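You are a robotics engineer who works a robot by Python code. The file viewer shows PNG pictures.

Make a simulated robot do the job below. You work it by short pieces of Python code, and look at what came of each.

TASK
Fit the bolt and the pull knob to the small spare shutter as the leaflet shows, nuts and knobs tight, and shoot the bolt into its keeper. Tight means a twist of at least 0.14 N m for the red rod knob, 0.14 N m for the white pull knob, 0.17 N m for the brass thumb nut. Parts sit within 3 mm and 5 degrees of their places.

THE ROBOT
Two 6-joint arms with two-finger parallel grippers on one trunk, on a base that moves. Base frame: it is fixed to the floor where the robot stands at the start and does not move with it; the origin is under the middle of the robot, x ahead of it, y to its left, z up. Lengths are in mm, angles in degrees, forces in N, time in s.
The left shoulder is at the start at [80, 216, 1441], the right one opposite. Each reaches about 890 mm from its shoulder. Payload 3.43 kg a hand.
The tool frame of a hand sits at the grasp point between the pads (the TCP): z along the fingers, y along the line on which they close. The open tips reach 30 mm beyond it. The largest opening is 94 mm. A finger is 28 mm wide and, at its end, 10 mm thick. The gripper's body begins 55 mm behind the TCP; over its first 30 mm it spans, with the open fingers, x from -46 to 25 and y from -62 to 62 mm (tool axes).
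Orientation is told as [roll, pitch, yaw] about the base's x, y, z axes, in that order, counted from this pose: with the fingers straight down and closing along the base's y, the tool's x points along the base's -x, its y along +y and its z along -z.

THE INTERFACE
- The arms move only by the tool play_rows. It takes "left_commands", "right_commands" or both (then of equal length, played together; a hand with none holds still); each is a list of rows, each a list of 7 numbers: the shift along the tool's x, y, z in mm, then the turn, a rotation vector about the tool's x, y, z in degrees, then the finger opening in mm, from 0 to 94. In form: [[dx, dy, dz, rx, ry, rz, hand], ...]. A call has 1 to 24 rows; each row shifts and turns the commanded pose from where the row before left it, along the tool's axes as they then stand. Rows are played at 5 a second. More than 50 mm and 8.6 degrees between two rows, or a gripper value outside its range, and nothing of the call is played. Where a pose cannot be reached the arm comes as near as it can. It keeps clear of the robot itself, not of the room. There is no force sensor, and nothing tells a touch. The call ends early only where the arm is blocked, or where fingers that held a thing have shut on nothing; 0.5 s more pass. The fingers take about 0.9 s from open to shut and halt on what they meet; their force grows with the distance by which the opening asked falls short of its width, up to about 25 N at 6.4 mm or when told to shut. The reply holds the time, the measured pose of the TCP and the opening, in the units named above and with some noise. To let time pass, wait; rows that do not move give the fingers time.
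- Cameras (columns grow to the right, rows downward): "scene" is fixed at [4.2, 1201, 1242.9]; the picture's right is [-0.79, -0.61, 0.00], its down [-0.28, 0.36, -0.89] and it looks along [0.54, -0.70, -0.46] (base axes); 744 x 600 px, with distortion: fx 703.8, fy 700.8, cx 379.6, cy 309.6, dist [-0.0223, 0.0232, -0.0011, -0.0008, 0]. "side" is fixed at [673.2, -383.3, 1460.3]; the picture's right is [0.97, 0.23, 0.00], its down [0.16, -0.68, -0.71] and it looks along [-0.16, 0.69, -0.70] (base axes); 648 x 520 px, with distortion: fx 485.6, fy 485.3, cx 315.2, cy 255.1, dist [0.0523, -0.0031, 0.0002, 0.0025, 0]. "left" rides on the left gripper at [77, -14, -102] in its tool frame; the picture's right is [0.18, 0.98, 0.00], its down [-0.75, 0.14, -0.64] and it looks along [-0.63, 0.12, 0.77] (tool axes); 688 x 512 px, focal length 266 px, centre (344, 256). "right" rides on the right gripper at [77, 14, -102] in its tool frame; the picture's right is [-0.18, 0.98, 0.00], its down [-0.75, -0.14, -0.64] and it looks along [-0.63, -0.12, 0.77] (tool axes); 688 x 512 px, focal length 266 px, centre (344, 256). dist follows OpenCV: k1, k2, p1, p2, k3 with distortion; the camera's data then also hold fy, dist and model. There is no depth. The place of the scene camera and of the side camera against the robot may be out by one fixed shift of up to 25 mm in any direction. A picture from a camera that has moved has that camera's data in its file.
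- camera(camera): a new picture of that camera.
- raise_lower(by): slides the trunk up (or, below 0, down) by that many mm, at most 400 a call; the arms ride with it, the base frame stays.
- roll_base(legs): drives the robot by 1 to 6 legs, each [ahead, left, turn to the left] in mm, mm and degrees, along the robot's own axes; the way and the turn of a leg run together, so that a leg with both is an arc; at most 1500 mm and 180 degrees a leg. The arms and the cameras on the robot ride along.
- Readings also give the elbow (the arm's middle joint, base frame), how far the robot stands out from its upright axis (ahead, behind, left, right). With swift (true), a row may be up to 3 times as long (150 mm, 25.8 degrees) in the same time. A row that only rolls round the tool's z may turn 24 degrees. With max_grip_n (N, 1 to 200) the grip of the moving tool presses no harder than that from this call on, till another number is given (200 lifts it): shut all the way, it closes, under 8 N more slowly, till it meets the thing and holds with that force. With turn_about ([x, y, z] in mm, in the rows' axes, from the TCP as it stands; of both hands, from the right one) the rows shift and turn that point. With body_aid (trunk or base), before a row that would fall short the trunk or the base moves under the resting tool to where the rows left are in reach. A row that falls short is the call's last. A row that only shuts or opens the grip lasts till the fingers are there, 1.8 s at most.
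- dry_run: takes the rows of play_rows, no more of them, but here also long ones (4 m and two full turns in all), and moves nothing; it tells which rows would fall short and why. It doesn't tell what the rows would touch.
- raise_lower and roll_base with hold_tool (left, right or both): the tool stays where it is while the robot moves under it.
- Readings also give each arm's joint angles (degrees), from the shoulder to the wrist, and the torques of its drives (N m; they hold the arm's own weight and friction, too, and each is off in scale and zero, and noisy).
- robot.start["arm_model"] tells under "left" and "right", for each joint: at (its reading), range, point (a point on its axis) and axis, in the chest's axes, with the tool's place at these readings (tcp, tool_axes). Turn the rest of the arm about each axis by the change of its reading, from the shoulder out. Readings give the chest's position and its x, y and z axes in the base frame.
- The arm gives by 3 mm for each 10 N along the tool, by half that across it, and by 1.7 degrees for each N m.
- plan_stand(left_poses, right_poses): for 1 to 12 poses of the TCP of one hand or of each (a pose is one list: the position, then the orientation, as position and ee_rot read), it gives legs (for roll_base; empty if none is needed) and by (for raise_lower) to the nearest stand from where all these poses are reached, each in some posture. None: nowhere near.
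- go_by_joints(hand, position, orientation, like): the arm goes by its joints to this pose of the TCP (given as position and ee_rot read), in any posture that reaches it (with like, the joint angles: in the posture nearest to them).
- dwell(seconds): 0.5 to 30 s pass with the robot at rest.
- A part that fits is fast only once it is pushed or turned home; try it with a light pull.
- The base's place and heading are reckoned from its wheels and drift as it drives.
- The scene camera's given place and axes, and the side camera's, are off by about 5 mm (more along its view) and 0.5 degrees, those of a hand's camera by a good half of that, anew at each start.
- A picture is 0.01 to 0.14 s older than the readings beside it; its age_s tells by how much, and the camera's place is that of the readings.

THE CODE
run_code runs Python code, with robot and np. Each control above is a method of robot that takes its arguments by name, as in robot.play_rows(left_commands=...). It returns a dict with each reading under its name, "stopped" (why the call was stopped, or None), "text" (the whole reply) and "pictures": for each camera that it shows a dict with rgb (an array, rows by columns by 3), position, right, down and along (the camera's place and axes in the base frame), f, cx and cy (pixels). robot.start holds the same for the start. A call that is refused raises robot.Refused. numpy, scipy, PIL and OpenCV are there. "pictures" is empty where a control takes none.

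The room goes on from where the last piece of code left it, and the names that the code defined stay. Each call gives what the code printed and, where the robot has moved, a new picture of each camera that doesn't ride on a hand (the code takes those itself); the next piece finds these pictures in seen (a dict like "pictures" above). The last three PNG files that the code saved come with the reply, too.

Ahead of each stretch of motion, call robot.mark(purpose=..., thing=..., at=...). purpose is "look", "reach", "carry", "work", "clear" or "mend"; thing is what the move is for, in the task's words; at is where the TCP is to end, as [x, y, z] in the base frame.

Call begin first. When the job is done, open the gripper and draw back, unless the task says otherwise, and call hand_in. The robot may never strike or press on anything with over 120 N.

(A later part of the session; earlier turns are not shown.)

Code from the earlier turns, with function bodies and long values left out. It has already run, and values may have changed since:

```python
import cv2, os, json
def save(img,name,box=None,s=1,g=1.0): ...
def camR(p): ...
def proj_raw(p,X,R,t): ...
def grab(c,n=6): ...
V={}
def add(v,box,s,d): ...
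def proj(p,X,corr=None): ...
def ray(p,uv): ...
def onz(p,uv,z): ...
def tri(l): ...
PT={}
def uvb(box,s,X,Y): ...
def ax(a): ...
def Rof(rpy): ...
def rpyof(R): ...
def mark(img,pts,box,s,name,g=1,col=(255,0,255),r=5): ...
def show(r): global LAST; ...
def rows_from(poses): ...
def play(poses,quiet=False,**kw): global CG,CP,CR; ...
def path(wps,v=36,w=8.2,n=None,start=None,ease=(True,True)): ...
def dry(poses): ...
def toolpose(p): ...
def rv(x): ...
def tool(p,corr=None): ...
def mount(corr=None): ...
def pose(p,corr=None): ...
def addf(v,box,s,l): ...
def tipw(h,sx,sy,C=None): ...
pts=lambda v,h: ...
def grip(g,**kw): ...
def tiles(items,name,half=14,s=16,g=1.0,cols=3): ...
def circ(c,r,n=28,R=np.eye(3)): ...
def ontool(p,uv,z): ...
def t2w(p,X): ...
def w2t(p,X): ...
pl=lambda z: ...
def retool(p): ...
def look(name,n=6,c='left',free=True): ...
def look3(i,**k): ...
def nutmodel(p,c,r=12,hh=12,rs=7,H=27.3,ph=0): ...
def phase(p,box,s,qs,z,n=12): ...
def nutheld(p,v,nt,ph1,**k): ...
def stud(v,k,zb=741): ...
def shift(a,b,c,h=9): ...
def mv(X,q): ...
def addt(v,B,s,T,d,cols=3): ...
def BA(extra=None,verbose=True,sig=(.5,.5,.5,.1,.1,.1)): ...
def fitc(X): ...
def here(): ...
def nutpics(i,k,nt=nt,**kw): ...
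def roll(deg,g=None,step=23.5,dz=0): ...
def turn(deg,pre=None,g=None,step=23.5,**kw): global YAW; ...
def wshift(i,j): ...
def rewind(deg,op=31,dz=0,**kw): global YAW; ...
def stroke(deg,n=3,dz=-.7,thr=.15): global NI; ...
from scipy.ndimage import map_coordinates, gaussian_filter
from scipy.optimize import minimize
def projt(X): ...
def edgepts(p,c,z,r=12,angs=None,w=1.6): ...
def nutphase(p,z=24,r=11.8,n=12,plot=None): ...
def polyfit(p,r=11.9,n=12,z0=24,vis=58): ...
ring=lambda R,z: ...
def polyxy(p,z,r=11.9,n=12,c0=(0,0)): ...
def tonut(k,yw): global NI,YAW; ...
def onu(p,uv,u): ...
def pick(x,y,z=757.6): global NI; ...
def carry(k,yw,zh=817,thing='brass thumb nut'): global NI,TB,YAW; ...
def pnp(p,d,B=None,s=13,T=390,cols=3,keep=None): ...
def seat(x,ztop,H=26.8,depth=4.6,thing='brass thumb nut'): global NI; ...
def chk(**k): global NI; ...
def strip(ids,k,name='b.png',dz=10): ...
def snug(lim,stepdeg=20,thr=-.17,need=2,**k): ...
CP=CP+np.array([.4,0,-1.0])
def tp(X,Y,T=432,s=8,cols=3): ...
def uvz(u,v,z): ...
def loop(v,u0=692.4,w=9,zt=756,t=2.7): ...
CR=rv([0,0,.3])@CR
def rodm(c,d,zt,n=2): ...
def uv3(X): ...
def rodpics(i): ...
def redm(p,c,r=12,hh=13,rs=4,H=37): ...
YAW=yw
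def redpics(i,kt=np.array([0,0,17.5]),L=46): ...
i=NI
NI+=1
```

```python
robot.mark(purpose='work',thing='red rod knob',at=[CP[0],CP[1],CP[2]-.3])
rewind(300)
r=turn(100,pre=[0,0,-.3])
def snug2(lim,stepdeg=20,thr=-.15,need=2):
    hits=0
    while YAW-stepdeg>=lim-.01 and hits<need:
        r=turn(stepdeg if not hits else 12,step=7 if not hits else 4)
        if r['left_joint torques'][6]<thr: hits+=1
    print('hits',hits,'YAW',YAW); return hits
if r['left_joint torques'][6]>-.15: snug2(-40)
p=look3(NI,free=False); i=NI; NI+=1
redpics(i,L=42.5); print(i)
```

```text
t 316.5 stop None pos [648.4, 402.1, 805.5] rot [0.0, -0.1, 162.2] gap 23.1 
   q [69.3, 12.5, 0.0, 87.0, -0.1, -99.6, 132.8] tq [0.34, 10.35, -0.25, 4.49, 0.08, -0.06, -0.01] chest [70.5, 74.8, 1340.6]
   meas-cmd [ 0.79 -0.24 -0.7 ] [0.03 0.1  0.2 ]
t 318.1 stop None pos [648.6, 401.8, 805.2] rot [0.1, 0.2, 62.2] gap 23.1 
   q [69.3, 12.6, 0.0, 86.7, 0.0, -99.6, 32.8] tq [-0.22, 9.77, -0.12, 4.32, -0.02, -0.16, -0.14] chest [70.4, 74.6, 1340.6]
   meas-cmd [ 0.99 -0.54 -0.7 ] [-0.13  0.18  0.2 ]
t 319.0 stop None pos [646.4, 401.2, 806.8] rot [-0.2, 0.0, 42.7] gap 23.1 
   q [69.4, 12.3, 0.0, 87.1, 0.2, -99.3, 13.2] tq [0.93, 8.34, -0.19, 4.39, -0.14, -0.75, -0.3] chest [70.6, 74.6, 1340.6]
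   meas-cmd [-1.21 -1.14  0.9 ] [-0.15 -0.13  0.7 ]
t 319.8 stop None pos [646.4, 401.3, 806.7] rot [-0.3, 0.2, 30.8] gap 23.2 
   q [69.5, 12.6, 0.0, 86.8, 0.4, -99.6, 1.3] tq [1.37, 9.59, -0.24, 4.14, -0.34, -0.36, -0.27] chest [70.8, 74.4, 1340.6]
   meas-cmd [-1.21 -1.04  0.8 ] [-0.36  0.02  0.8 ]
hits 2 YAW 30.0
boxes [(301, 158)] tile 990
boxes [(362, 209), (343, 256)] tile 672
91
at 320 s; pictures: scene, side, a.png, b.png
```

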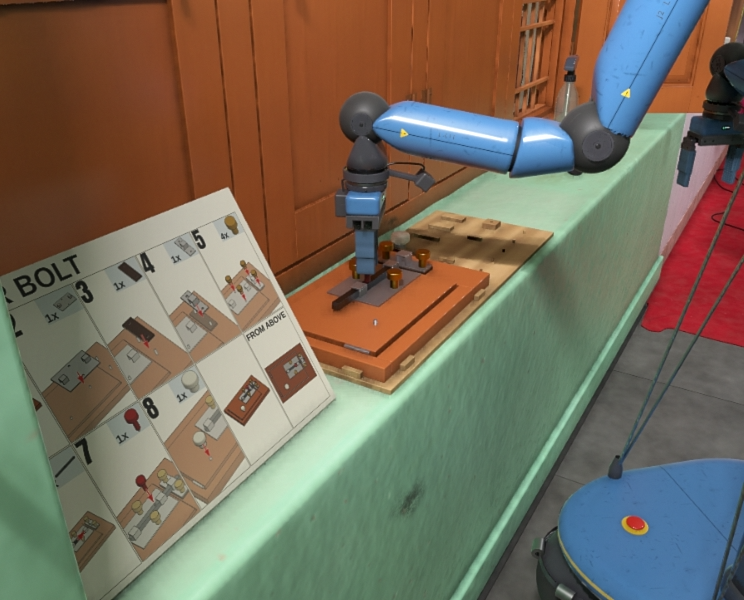

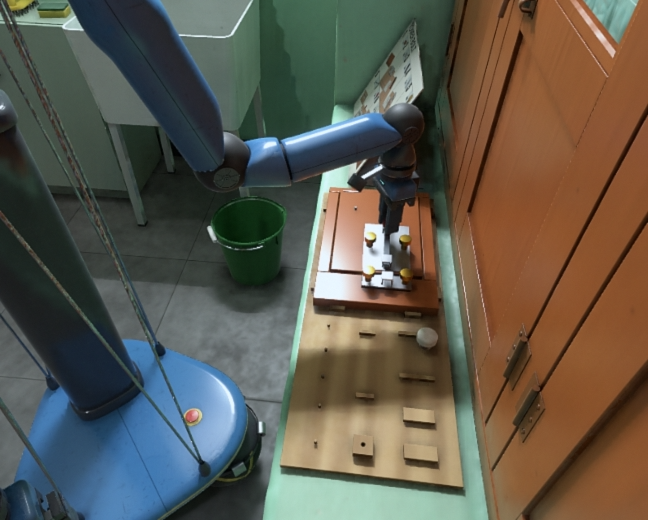

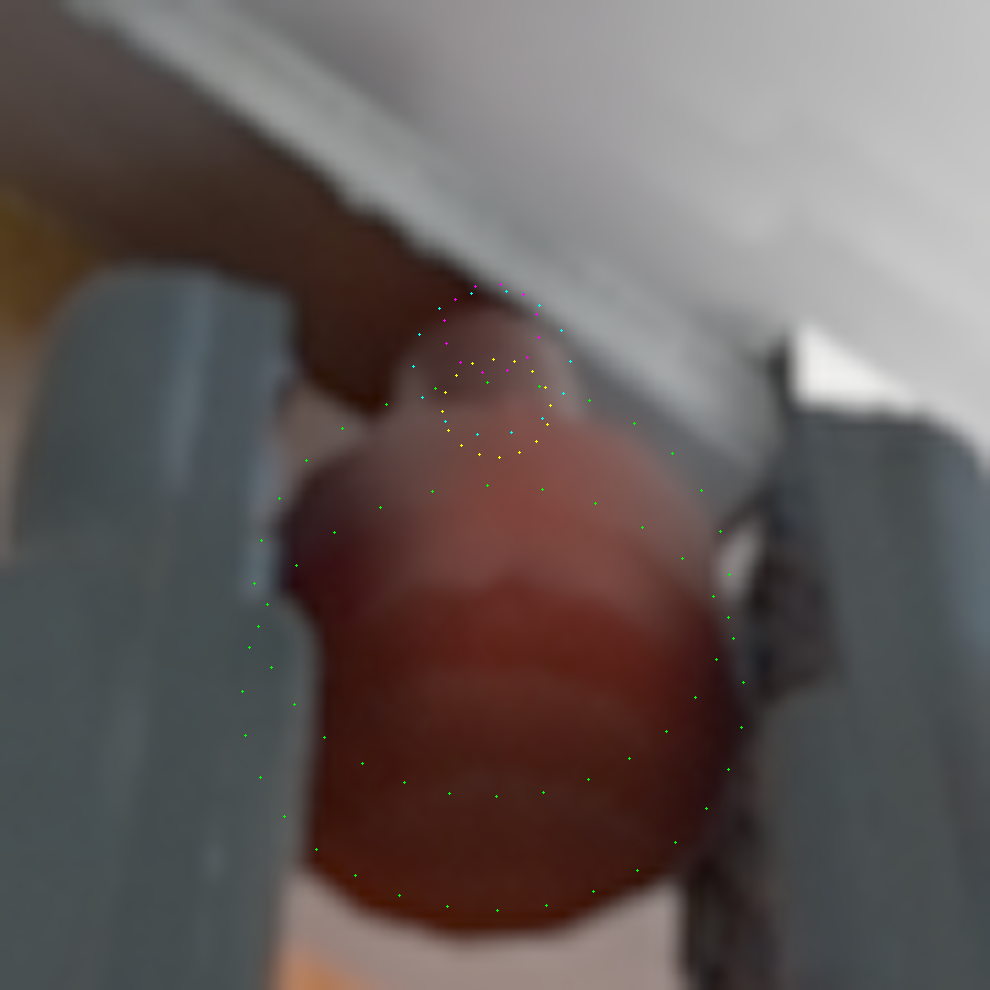

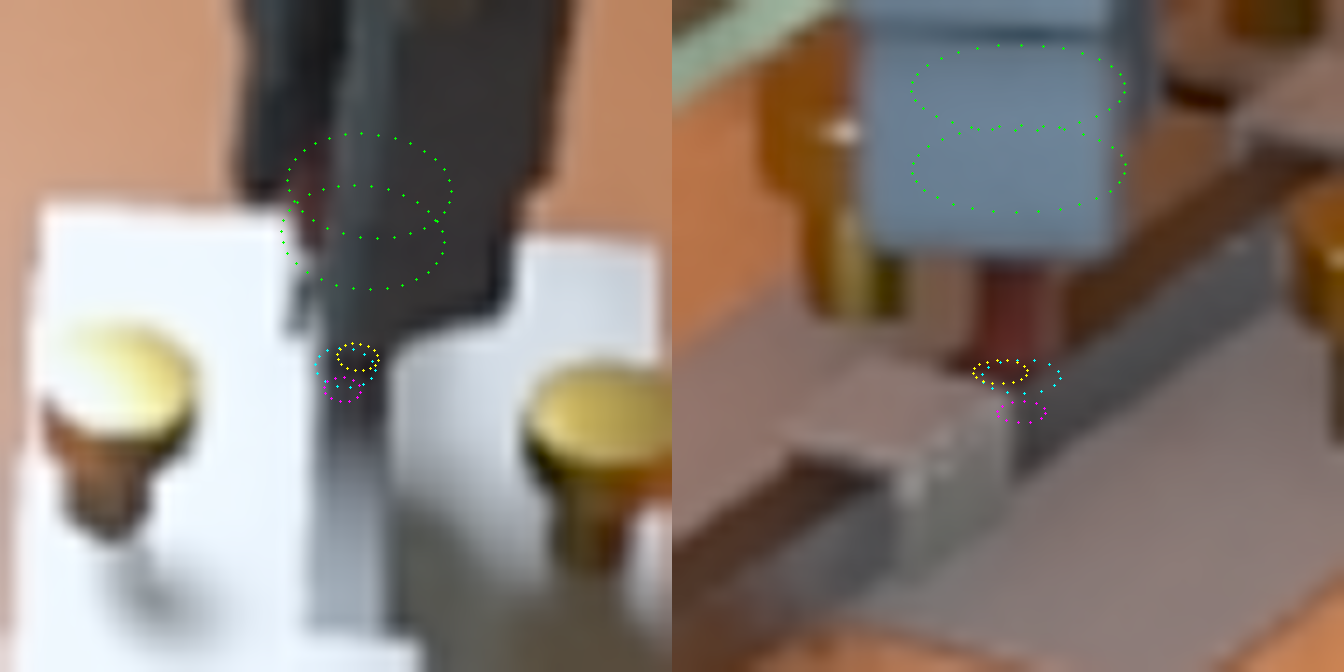

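```python
print({k:np.round(v,1) for k,v in PT.items()})
w=PT['white']
c=[]
for k,p in V.items():
    if k[0]=='l' and k[1:].isdigit():
        u=proj(p,w)[0]; d=np.linalg.norm(np.array(p['position'])-w); 
        if 20<u[0]<668 and 20<u[1]<492 and np.dot(np.array(p['along']),w-np.array(p['position']))>0: c.append((round(d),k,u.round(),np.round(p['position'])))
c.sort(key=lambda x:x[0])
for x in c[:20]: print(x)
tiles([(V[k],u,[proj(V[k],circ(w,17.5,24))]) for d,k,u,_ in c[:9]],'a.png',half=45,s=4,cols=3,g=.9)
```

```text
{'bKF': array([699.3, 281.8, 731.5]), 'bKN': array([628.3, 273.9, 731.5]), 'cFM': array([804.1, -44.3, 721.6]), 'cFP': array([800.6, -13.8, 721.6]), 'cNM': array([710.9, -55.9, 721.6]), 'cNP': array([707. , -25.3, 721.6]), 'chF': array([791.2, -30.7, 721.7]), 'chN': array([720.2, -39.2, 721.6]), 'fFM': array([766.8, 241. , 731.4]), 'fNM': array([532.2, 212.1, 731.5]), 'fNP': array([488.6, 566.2, 731.5]), 'kFM': array([721.8, 174.3, 720.4]), 'kFP': array([701.9, 198.9, 719.8]), 'kNM': array([648.1, 114.8, 710.8]), 'kNP': array([628.2, 139.4, 711.1]), 'khF': array([702.9, 179.1, 719.7]), 'khN': array([647. , 134.1, 712.5]), 'lFM': array([732.5, 311.9, 737.4]), 'lFP': array([700.2, 570.5, 737.4]), 'lNM': array([550.5, 289.5, 737.4]), 'lNP': array([518.7, 546.8, 737.4]), 'n1': array([571.3, 168.9, 735.9]), 'n2': array([578.2, 114.1, 735.8]), 'n3': array([585.1,  60.2, 735.8]), 'n4': array([591.6,   5.7, 735.8]), 'pFM': array([782.9,  14.1, 720.1]), 'pFP': array([768.4, 108.7, 718.9]), 'pNM': array([647.2,  -7.7, 718.6]), 'pNP': array([631.4,  87. , 719.6]), 'phM': array([713.4,  15.1, 720. ]), 'phP': array([701.6,  85.6, 720. ]), 'red': array([671.1, -44.5, 757.2]), 'rh': array([561.2,  20.5, 721.1]), 'sKF': array([698.9, 283.9, 749. ]), 'sKN': array([628.1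, 275.1, 749. ]), 'sPF': array([686.9, 380.7, 748.9]), 'sPN': array([616. , 371.9, 749. ]), 'sW': array([565.7, 486.4, 745.8]), 'tNM': array([554.9, -98.3, 706.7]), 'tNP': array([473.1, 573. , 706.7]), 'white': array([749. , 169.6, 739.3]), 'gFFM': array([770.3,  52.2, 733.6]), 'gFFP': array([765.9,  68.6, 736.7]), 'gFNM': array([749.1,  47.9, 735.4]), 'gFNP': array([744.9,  64.5, 738.6]), 'gNFM': array([669.6,  35.2, 734.9]), 'gNFP': array([665.8,  52.5, 736.4]), 'gNNM': array([648.7,  32.5, 734. ]), 'gNNP': array([646.3,  47.6, 721.5]), 'lkFM': array([688.2, 154.2, 733.3]), 'lkFP': array([674.9, 170.3, 733.8]), 'lkNM': array([672.1, 140.8, 731.1]), 'lkNP': array([658.9, 157.6, 732.6]), 'peg': array([599.4, -53.2, 716. ]), 'q1': array([608. , 312.2, 798.7]), 'q2': array([628.1, 175.3, 797.5]), 'PNM': array([612.4, 299.9, 740. ]), 'PNP': array([595.4, 437.5, 741.7]), 'KNM2': array([619.1, 257.7, 740.3]), 'KNP2': array([615.1, 289. , 740.5]), 'PNM2': array([612.3, 302.1, 740.5]), 'PNP2': array([594.5, 440.8, 740.4]), 'H': array([648.3, 403. , 751.8])}
(186, 'l13', array([271., 301.]), array([614.,  91., 841.]))
(187, 'l55', array([569.,  40.]), array([776., 267., 897.]))
(204, 'l12', array([280., 275.]), array([613.,  88., 868.]))
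(207, 'l54', array([539.,  37.]), array([776., 268., 920.]))
(224, 'l11', array([152., 275.]), array([588., 255., 870.]))
(225, 'l15', array([155., 268.]), array([591., 256., 875.]))
(231, 'l57', array([497., 256.]), array([752., 342., 892.]))
(232, 'l10', array([164., 261.]), array([588., 254., 883.]))
(232, 'l59', array([498., 255.]), array([753., 342., 894.]))
(232, 'l64', array([494., 259.]), array([752., 343., 894.]))
(233, 'l56', array([497., 252.]), array([752., 342., 896.]))
(233, 'l58', array([496., 256.]), array([753., 342., 896.]))
(234, 'l14', array([166., 257.]), array([590., 256., 888.]))
(238, 'l71', array([599., 202.]), array([678., 337., 893.]))
(238, 'l72', array([596., 201.]), array([679., 336., 894.]))
(239, 'l4', array([166., 332.]), array([685., -31., 852.]))
(239, 'l70', array([595., 200.]), array([678., 336., 896.]))
(239, 'l73', array([599., 203.]), array([678., 336., 895.]))
(241, 'l63', array([467., 279.]), array([739., 354., 894.]))
(245, 'l40', array([ 79., 289.]), array([582.,  35., 858.]))
boxes [(226, 256), (524, -5), (235, 230), (494, -8), (107, 230), (110, 223), (452, 211), (119, 216), (453, 210)] tile 360
at 320 s; pictures: a.png
```

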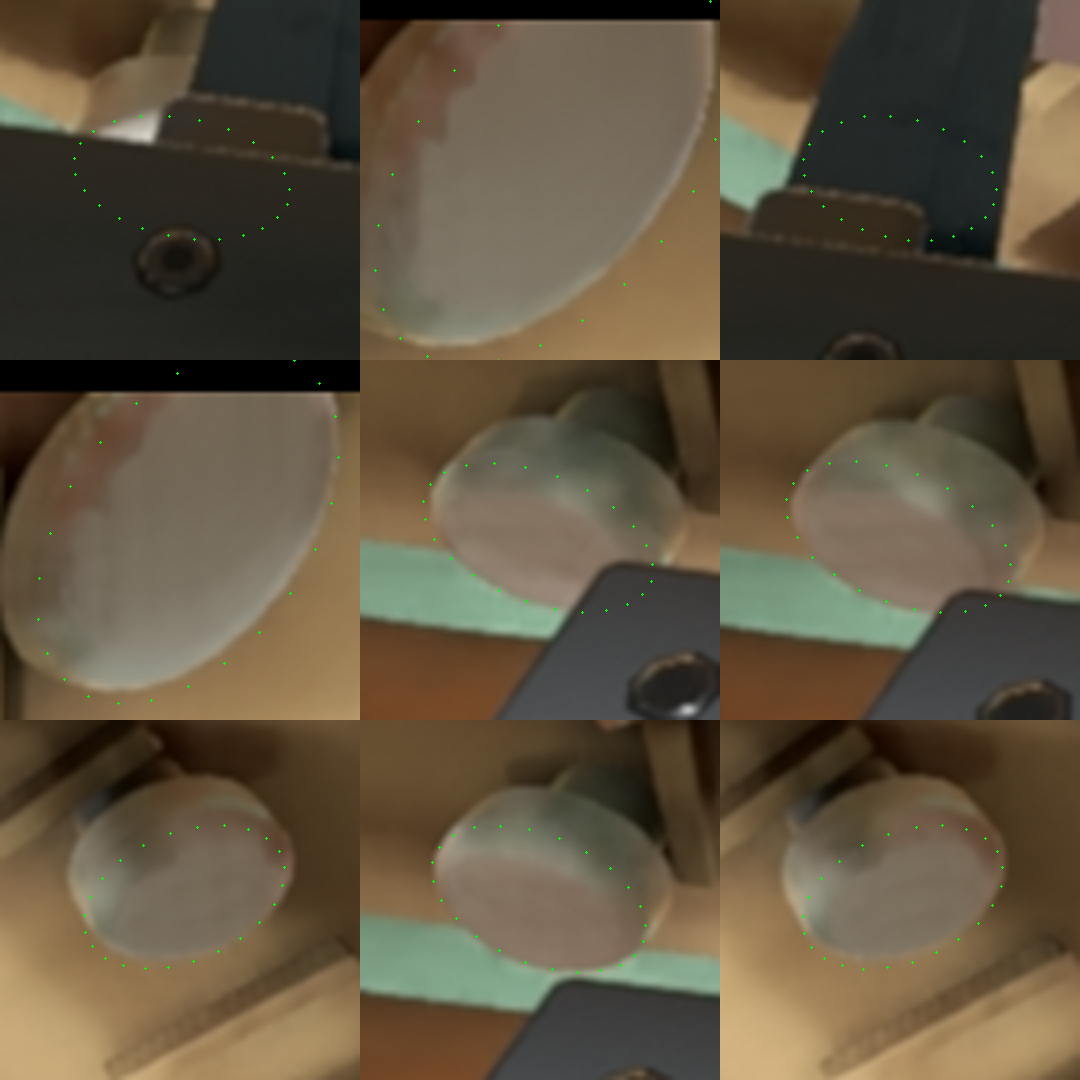

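```python
from scipy.spatial import ConvexHull
def headpts(c,r,h,b):
    P=[]
    for a in np.radians([0,30,60,90]):
        P.append(circ([c[0],c[1],c[2]-b+b*np.sin(a)],r-b+b*np.cos(a),48)); P.append(circ([c[0],c[1],c[2]-h+b-b*np.sin(a)],r-b+b*np.cos(a),48))
    return np.vstack(P)
def outline(uv,n=80):
    H=uv[ConvexHull(uv).vertices]; H=np.r_[H,H[:1]]; s=np.r_[0,np.cumsum(np.linalg.norm(np.diff(H,axis=0),axis=1))]
    t=np.linspace(0,s[-1],n,endpoint=False); Q=np.c_[np.interp(t,s,H[:,0]),np.interp(t,s,H[:,1])]
    T=np.roll(Q,-1,0)-np.roll(Q,1,0); T/=np.linalg.norm(T,axis=1)[:,None]; return Q,T
GR={}
def grads(k):
    if k not in GR:
        im=np.sqrt(np.asarray(V[k]['rgb'],np.float32)+5); im=cv2.GaussianBlur(im,(0,0),.6); GR[k]=(np.gradient(im,axis=1),np.gradient(im,axis=0))
    return GR[k]
def escore(k,Q,T):
    gx,gy=grads(k); a=np.array([map_coordinates(gx[...,j],Q.T[::-1],order=1) for j in range(3)]).T; b=np.array([map_coordinates(gy[...,j],Q.T[::-1],order=1) for j in range(3)]).T
    return np.mean(np.linalg.norm(a*T[:,1:]-b*T[:,:1],axis=1)**.7)
ks=['l10','l14','l57','l71','l40','l63','s91','c91']
def f(q):
    P=headpts(q[:3],q[3],q[4],abs(q[5])); s=0
    for j,k in enumerate(ks):
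        Q,T=outline(proj(V[k],P)); s-=escore(k,Q+OFF[j],T)
    return s
OFF=np.zeros((len(ks),2)); q=np.array([749,169.6,739.5,17.3,15,2.5])
for it in range(3):
    q=minimize(f,q,method='Nelder-Mead',options=dict(initial_simplex=q+np.r_[np.zeros((1,6)),np.eye(6)*.6],maxfev=300)).x
    P=headpts(q[:3],q[3],q[4],abs(q[5]))
    for j,k in enumerate(ks):
        Q,T=outline(proj(V[k],P)); OFF[j]=minimize(lambda o:-escore(k,Q+o,T),OFF[j],method='Nelder-Mead',options=dict(initial_simplex=OFF[j]+np.r_[np.zeros((1,2)),np.eye(2)*.6],maxfev=40)).x
    print(q,OFF.round(1).tolist())
tiles([(V[k],proj(V[k],q[:3]-[0,0,14])[0],[outline(proj(V[k],P),40)[0]+OFF[j],proj(V[k],circ([q[0],q[1],709],10,24))+OFF[j]]) for j,k in enumerate(ks)],'a.png',half=40,s=5,cols=3,g=.8)
```

```text
[750.83 169.39 741.13  18.37  18.96   6.44] [[-0.9, -0.0], [0.2, -0.6], [0.4, 0.1], [-2.0, -0.2], [-0.6, 0.4], [0.5, -0.6], [-0.3, 0.4], [0.0, -0.0]]
[750.82 169.42 741.07  18.31  18.9    6.51] [[-1.0, -0.2], [0.1, -0.7], [0.4, -0.0], [-2.0, -0.2], [-0.6, 0.5], [0.5, -0.6], [-0.3, 0.4], [0.1, -0.0]]
[750.83 169.42 741.03  18.29  18.83   6.44] [[-1.0, -0.2], [0.1, -0.7], [0.5, -0.0], [-2.0, -0.2], [-0.6, 0.5], [0.5, -0.6], [-0.3, 0.4], [0.1, -0.0]]
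boxes [(132, 212), (134, 208), (453, 205), (548, 151), (50, 235), (424, 228), (386, 298), (360, 199)] tile 400
at 320 s; pictures: a.png
```

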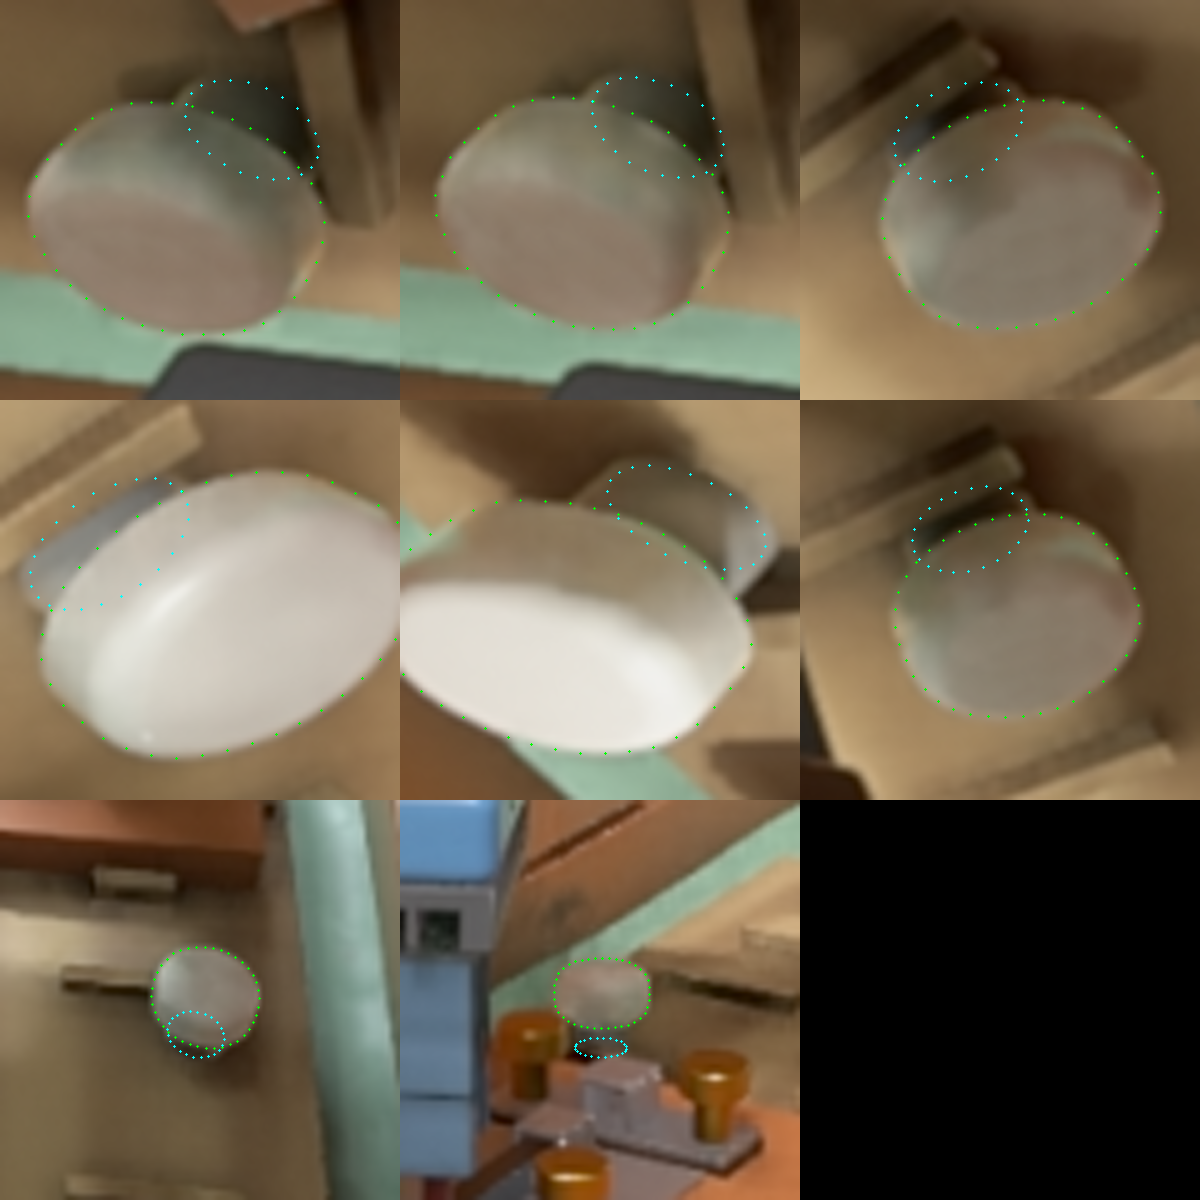

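```python
PT['white']=np.array([750.8,169.4,741.0]); w=PT['white']; print(uv3(w))
p=V['s91']
def onu(p,uv,u0):
    t,d=ray(p,uv); a=uv3(t)[0]; b=uv3(t+d)[0]-a; return t+d*(u0-a)/b
for uv in [(518,355),(530,410),(465,430),(447,280)]: print(uv,uv3(onu(p,uv,840)))
yw=12
ps=[(CP.copy(),CR.copy(),34)]+path([[CP[0],CP[1],826,0,0,YAW,38],[665,370,838,0,0,27,42],[735,205,822,0,0,14,45],[w[0],w[1],785,0,0,yw,45]],v=32,start=[*CP,0,0,YAW,34])
dry(ps)
for a in ps: print(a[0].round(1),round(a[2],1))
R=Rof([0,0,yw]); box=np.array([[x,y,z] for x in(-46,25) for y in(-62,62) for z in(-55,-85)])@R.T+[w[0],w[1],754]
print(max(uv3(b)[0] for b in box))
mark(p['rgb'],list(proj(p,box))+list(proj(p,np.array([uvz(840,v,z) for v in(0,77,150) for z in(710,800,900,1000,1100)]))),(380,200,648,460),4,'a.png');
```

```text
[765.81  77.04 741.  ]
(518, 355) [840.   -83.05 922.92]
(530, 410) [ 840.   -156.18  921.06]
(465, 430) [840.   -36.26 626.31]
(447, 280) [840.   322.96 623.42]
13 every row is in reach
[647.6 402.3 805.9] 34
[647.6 402.3 812.6] 35.2
[647.7 402.2 827. ] 38.3
[658.4 382.6 836.5] 41.2
[671.6 356.1 837.8] 42.5
[685.4 324.9 836.6] 43.4
[699.8 290.3 834.2] 44.1
[714.  255.7 830.8] 44.6
[726.7 224.6 826.2] 44.9
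[737.  200.4 820.3] 45.0
[745.3 181.7 803.3] 45.0
[749.5 172.3 789.6] 45.0
[750.8 169.4 785. ] 45.0
817.0669305175469
at 320 s; pictures: scene, side, a.png
```

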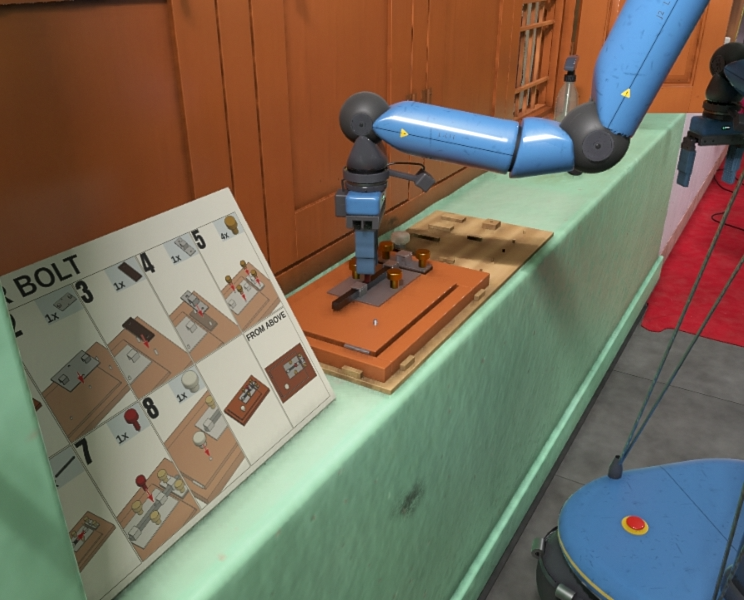

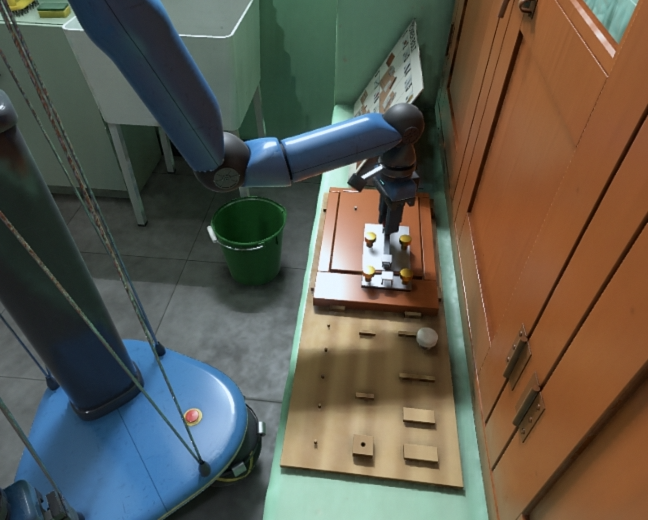

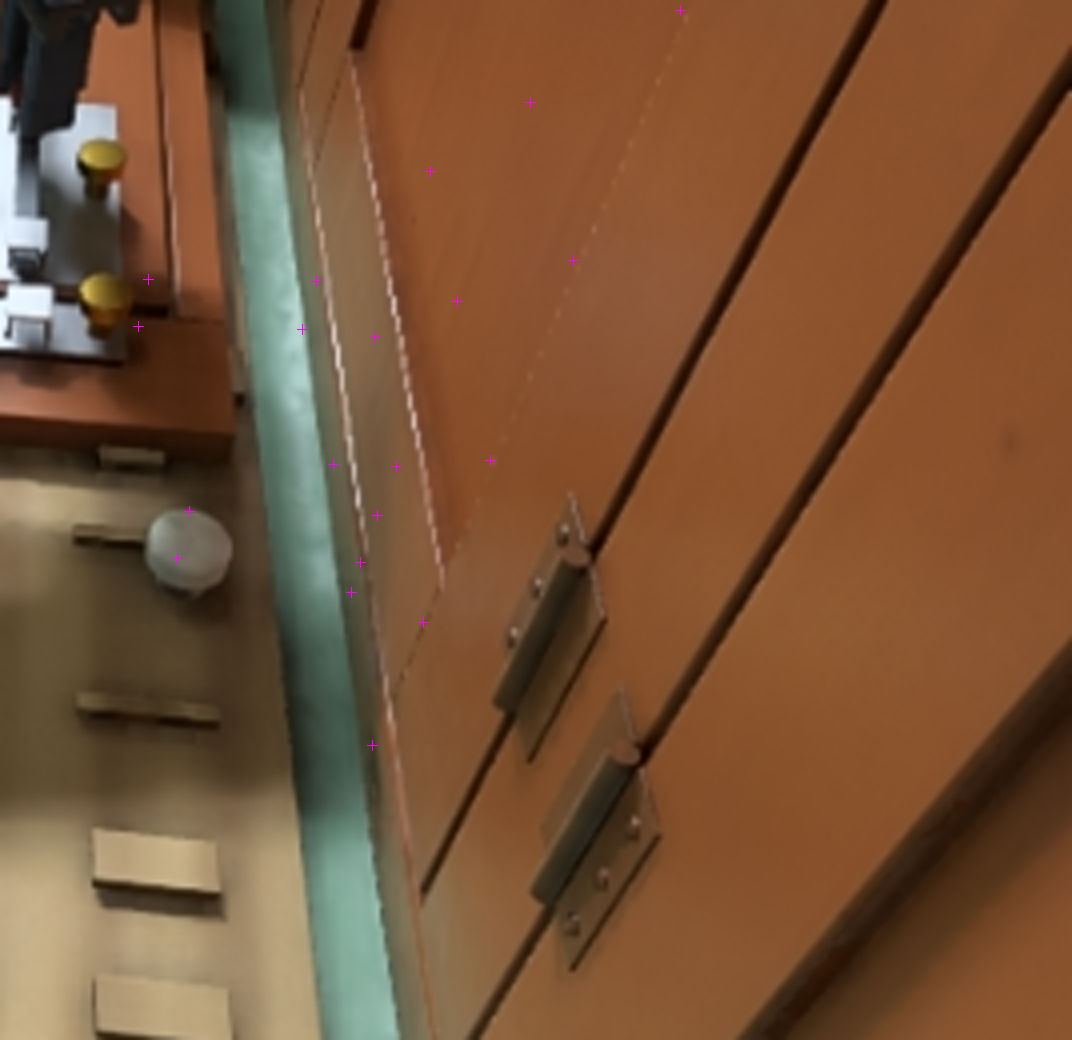

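```python
robot.mark(purpose='clear',thing='red rod knob',at=[CP[0],CP[1],CP[2]])
grip(34)
robot.mark(purpose='reach',thing='white pull knob',at=[w[0],w[1],754])
ps=path([[CP[0],CP[1],826,0,0,YAW,38],[662,375,840,0,0,27,42],[735,205,822,0,0,13,46],[w[0],w[1],779,0,0,10,46]],v=30,start=here())
play(ps); YAW=10
p=look3(NI); i=NI; NI+=1; print(i)
HQ=(18.2,18.8,6.4)
def whitefit(i,c0,zfix=True):
    k='l%d'%i; p=V[k]
    def P(q): 
        H=headpts([0,0,0],*HQ)*[1,1,-1]+[q[0],q[1],c0[2] if zfix else q[2]]; return proj(p,t2w(p,H))
    def f(q): return -escore(k,*outline(P(q)))
    n=2 if zfix else 3
    G=[np.r_[c0[0]+x,c0[1]+y,c0[2]][:n] for x in np.arange(-3,3.1,1) for y in np.arange(-3,3.1,1)]; g=G[int(np.argmin([f(g) for g in G]))]
    q=minimize(f,g,method='Nelder-Mead',options=dict(initial_simplex=g+np.r_[np.zeros((1,n)),np.eye(n)*.4])).x
    print('knob top in tool',q,'from',c0); tiles([(p,P(q).mean(0),[outline(P(q),50)[0]])],'a.png',half=60,s=8,cols=1,g=.8); return q
c0=w2t(p,w); q=whitefit(i,c0); save(p['rgb'],'b.png',s=1.5)
```

```text
t 320.6 stop None pos [647.3, 403.3, 805.5] rot [0.1, 0.3, 30.4] gap 34.3 
   q [69.4, 12.6, 0.0, 86.8, -0.1, -99.7, 0.8] tq [-0.18, 10.32, -0.24, 4.79, -0.06, -0.09, -0.05] chest [70.4, 74.8, 1340.6]
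   meas-cmd [-0.31  0.96 -0.4 ] [-0.06  0.31  0.4 ]
t 323.5 stop None pos [751.3, 170.6, 778.9] rot [0.1, 0.1, 10.2] gap 45.3 
   q [37.6, 20.8, 0.0, 70.3, 0.0, -91.2, 12.6] tq [0.46, 11.74, -0.13, 4.56, 0.1, 0.08, 0.03] chest [70.6, 74.6, 1340.6]
   meas-cmd [ 0.5  1.2 -0.1] [0.08 0.12 0.2 ]
92
knob top in tool [ 0.48 -1.82] from [ 0.12 -0.4  37.88]
boxes [(282, 135)] tile 960
at 324 s; pictures: scene, side, a.png, b.png
```

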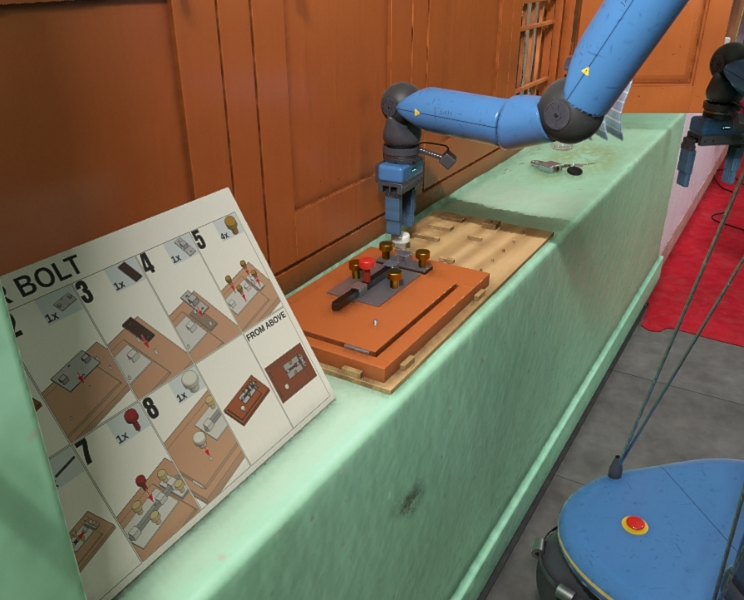

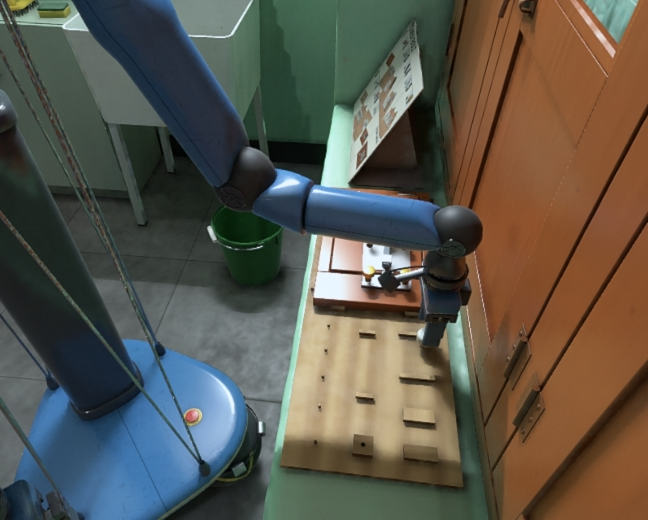

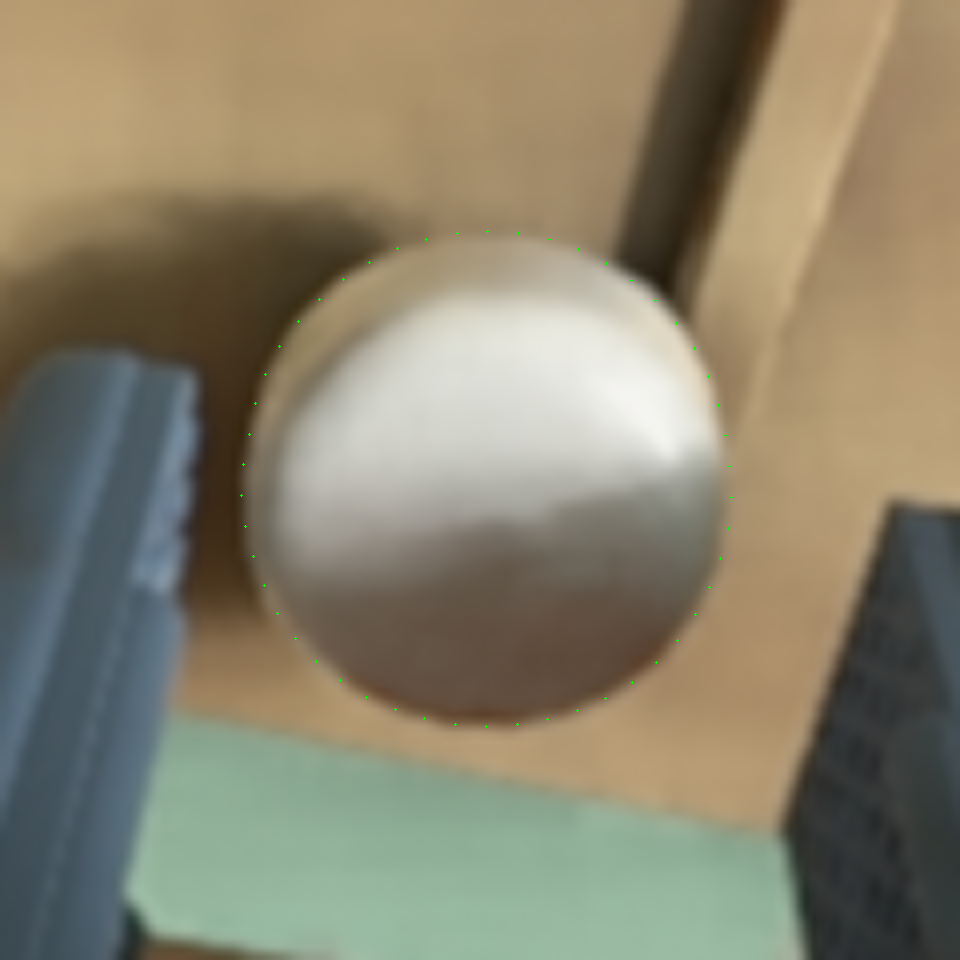

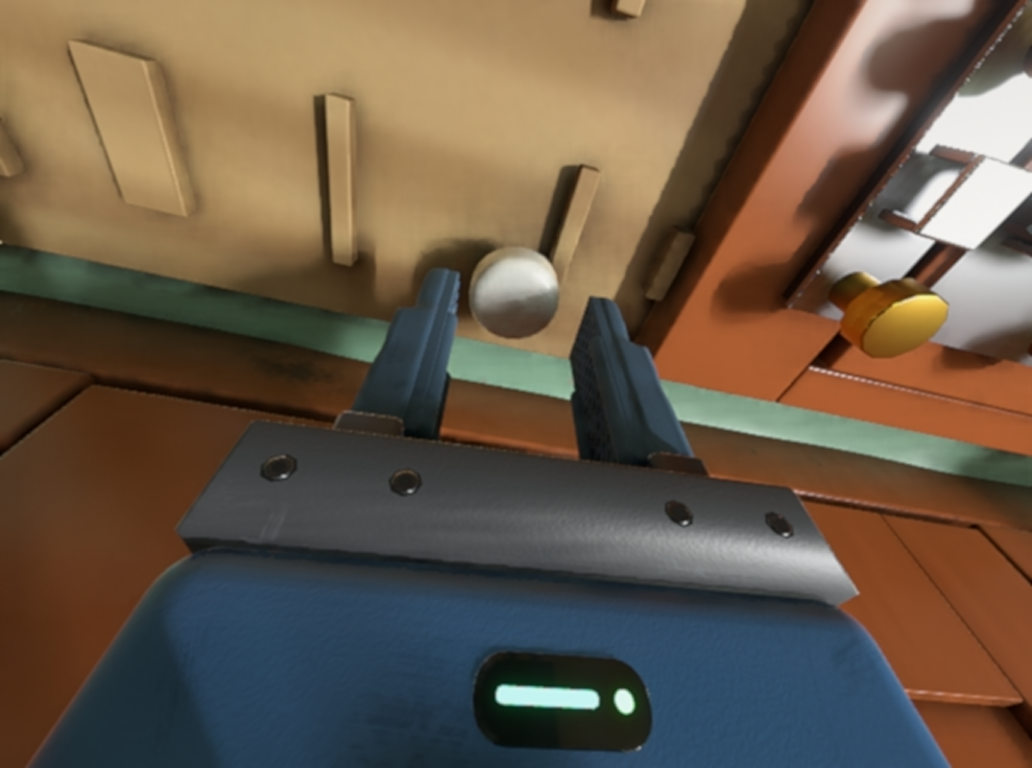

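```python
d=CR@np.array([q[0],q[1],0]); robot.mark(purpose='reach',thing='white pull knob',at=[CP[0]+d[0],CP[1]+d[1],754])
ps=path([[CP[0]+d[0],CP[1]+d[1],754,0,0,YAW,46]],v=8,start=here()); play(ps+[(ps[-1][0],ps[-1][1],0)])
p=look3(NI); i=NI; NI+=1; print(i)
q=whitefit(i,np.array([0,0,13.]))
q=whitefit(i,np.array([0,0,13.]),zfix=False)
tiles([(V[v],proj(V[v],w-[0,0,10])[0],[proj(V[v],circ([w[0],w[1],709],11,16))]) for v in('s%d'%i,'c%d'%i)],'b.png',half=28,s=11,cols=2,g=.7)
```

```text
t 325.8 stop None pos [751.0, 169.2, 753.3] rot [0.0, 0.1, 10.2] gap 34.1 
   q [37.4, 21.5, 0.0, 64.6, 0.0, -86.2, 12.9] tq [0.2, 12.37, -0.24, 4.61, 0.0, 0.03, 0.0] chest [70.5, 74.6, 1340.6]
   meas-cmd [ 0.36  1.68 -0.7 ] [-0.02  0.1   0.2 ]
93
knob top in tool [-0.46 -0.25] from [ 0.  0. 13.]
boxes [(285, 159)] tile 960
knob top in tool [-0.68 -0.11 13.37] from [ 0.  0. 13.]
boxes [(285, 159)] tile 960
boxes [(399, 309), (372, 209)] tile 616
at 326 s; pictures: scene, side, a.png, b.png
```

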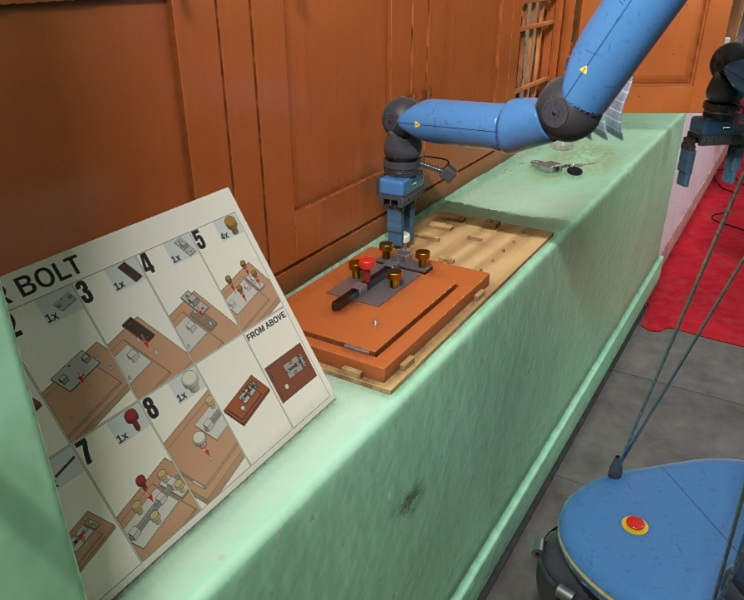

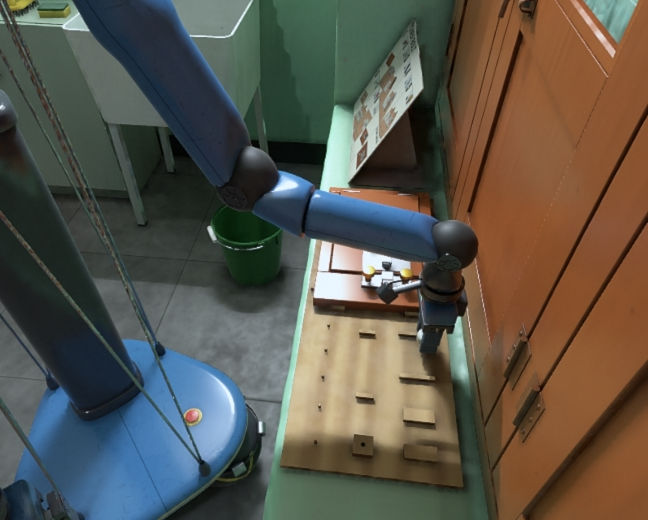

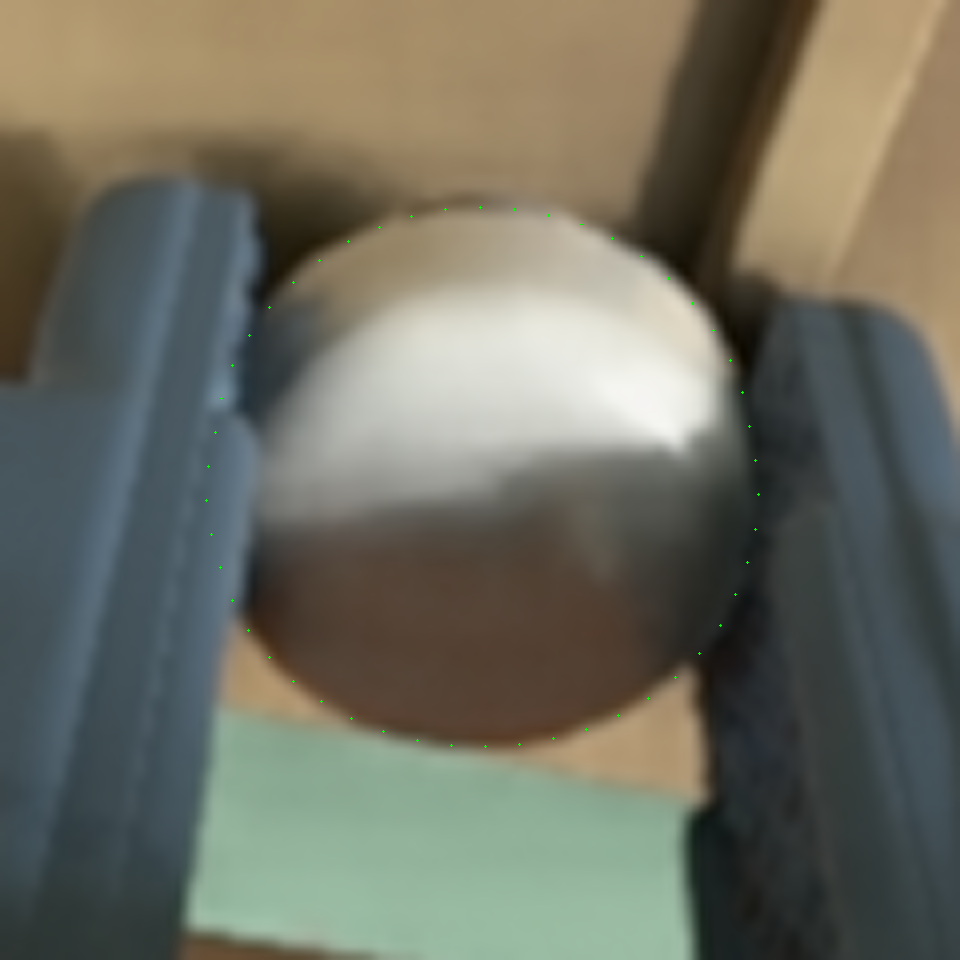

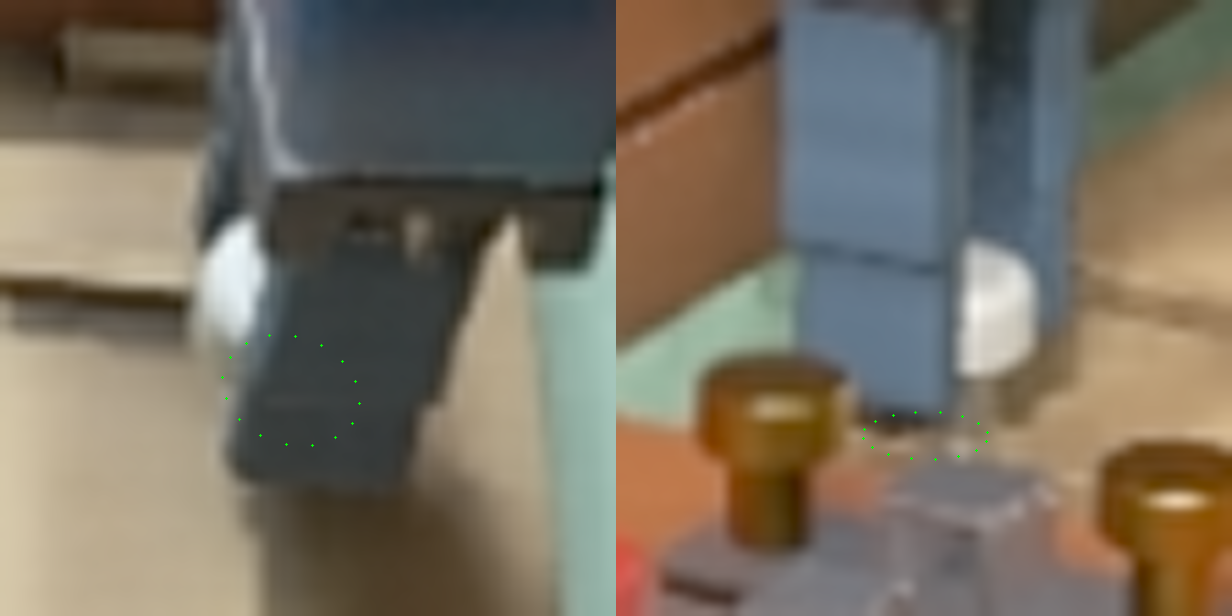

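```python
s_=PT['sW']; a=CP.copy(); yw=110
robot.mark(purpose='carry',thing='white pull knob',at=[s_[0],s_[1],787])
e=(s_-a)[:2]; e/=np.linalg.norm(e)
ps=path([[a[0],a[1],a[2]+22,0,0,10,0],[a[0]-28,a[1]+30,826,0,0,18,0],[*(a[:2]+170*e),850,0,0,58,0],[*(s_[:2]-30*e),846,0,0,101,0],[s_[0]-.2,s_[1]-.5,829,0,0,yw,0]],v=30,start=here())
dry(ps)
for P_,R_,g in ps:
    box=np.array([[x,y,-55] for x in(-46,25) for y in(-62,62)]+[[100,-18,-102]])@R_.T+P_
    print(P_.round(0),round(rpyof(R_)[2]),round(max(uv3(b)[0] for b in box)))
```

```text
20 every row is in reach
[751. 168. 759.] 10 815
[751. 168. 772.] 10 815
[747. 171. 791.] 11 813
[736. 182. 811.] 14 806
[724. 195. 825.] 17 799
[714. 210. 832.] 22 795
[705. 229. 838.] 28 793
[695. 251. 843.] 36 790
[685. 274. 847.] 44 787
[674. 297. 849.] 52 782
[663. 320. 850.] 60 774
[650. 344. 850.] 67 763
[635. 368. 850.] 74 750
[621. 394. 849.] 81 736
[606. 418. 848.] 88 721
[593. 440. 847.] 95 706
[581. 460. 846.] 101 696
[572. 475. 839.] 106 691
[567. 483. 831.] 109 687
[566. 486. 829.] 110 686
at 326 s; pictures: scene, side
```

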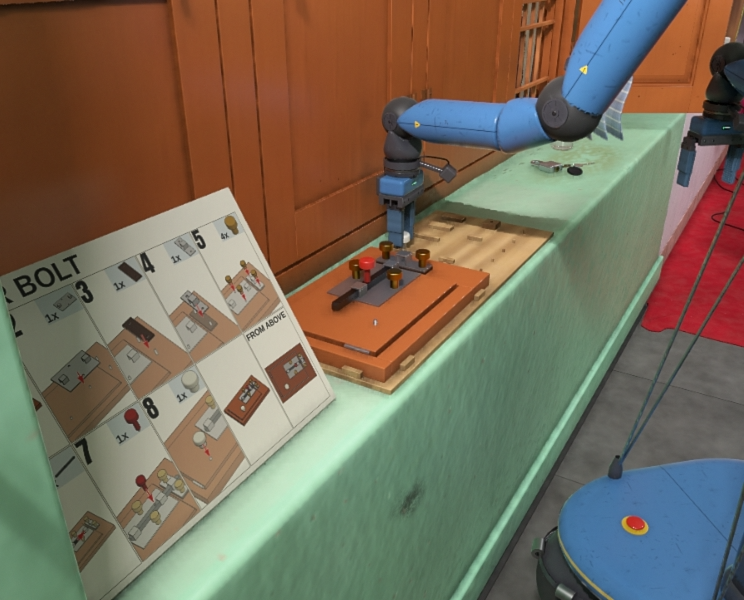

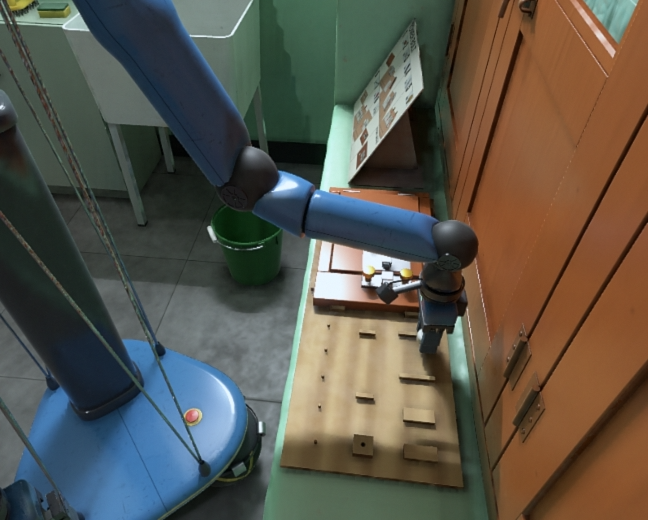

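```python
play(ps); YAW=yw
i=NI; p=look3(NI); NI+=1; print('view',i)
q=whitefit(i,np.array([0,0,13.]))
ks=['sW','PNP2','lNP','fNP','lFP','PNM2']
TB=tiles([(p,np.clip(proj(p,PT[x])[0],0,680),stud('l%d'%i,x,737.3) if x[0]=='s' else [proj(p,PT[x])]) for x in ks],'a.png',half=15,s=13,g=.9); save(p['rgb'],'b.png',s=2)
def whm(v,p,kt): return [outline(proj(v,t2w(p,headpts([0,0,0],*HQ)*[1,1,-1]+kt)),40)[0],proj(v,t2w(p,circ(kt+[0,0,32],11,24))),proj(v,circ(PT['sW'],2.5,10))]
tiles([(V[v],proj(V[v],PT['sW']+[0,0,35])[0],whm(V[v],p,np.r_[q,13])) for v in('s%d'%i,'c%d'%i)],'c.png',half=36,s=9,cols=2,g=.8)
```

```text
t 330.3 stop None pos [564.7, 485.3, 828.0] rot [0.1, 0.2, 110.2] gap 34.1 
   q [85.1, 10.2, 0.0, 94.1, 0.0, -104.4, 65.1] tq [0.34, 9.42, -0.18, 4.61, 0.0, 0.13, -0.06] chest [70.6, 74.8, 1340.6]
   meas-cmd [-0.85 -0.59 -1.  ] [-0.22  0.03  0.2 ]
view 94
knob top in tool [-0.93 -0.29] from [ 0.  0. 13.]
boxes [(284, 160)] tile 960
boxes [(329, 158), (327, 67), (339, 235), (354, 256), (115, 158), (521, -15)] tile 390
boxes [(320, 159), (339, 262)] tile 648
at 330 s; pictures: scene, side, a.png, b.png, c.png
```

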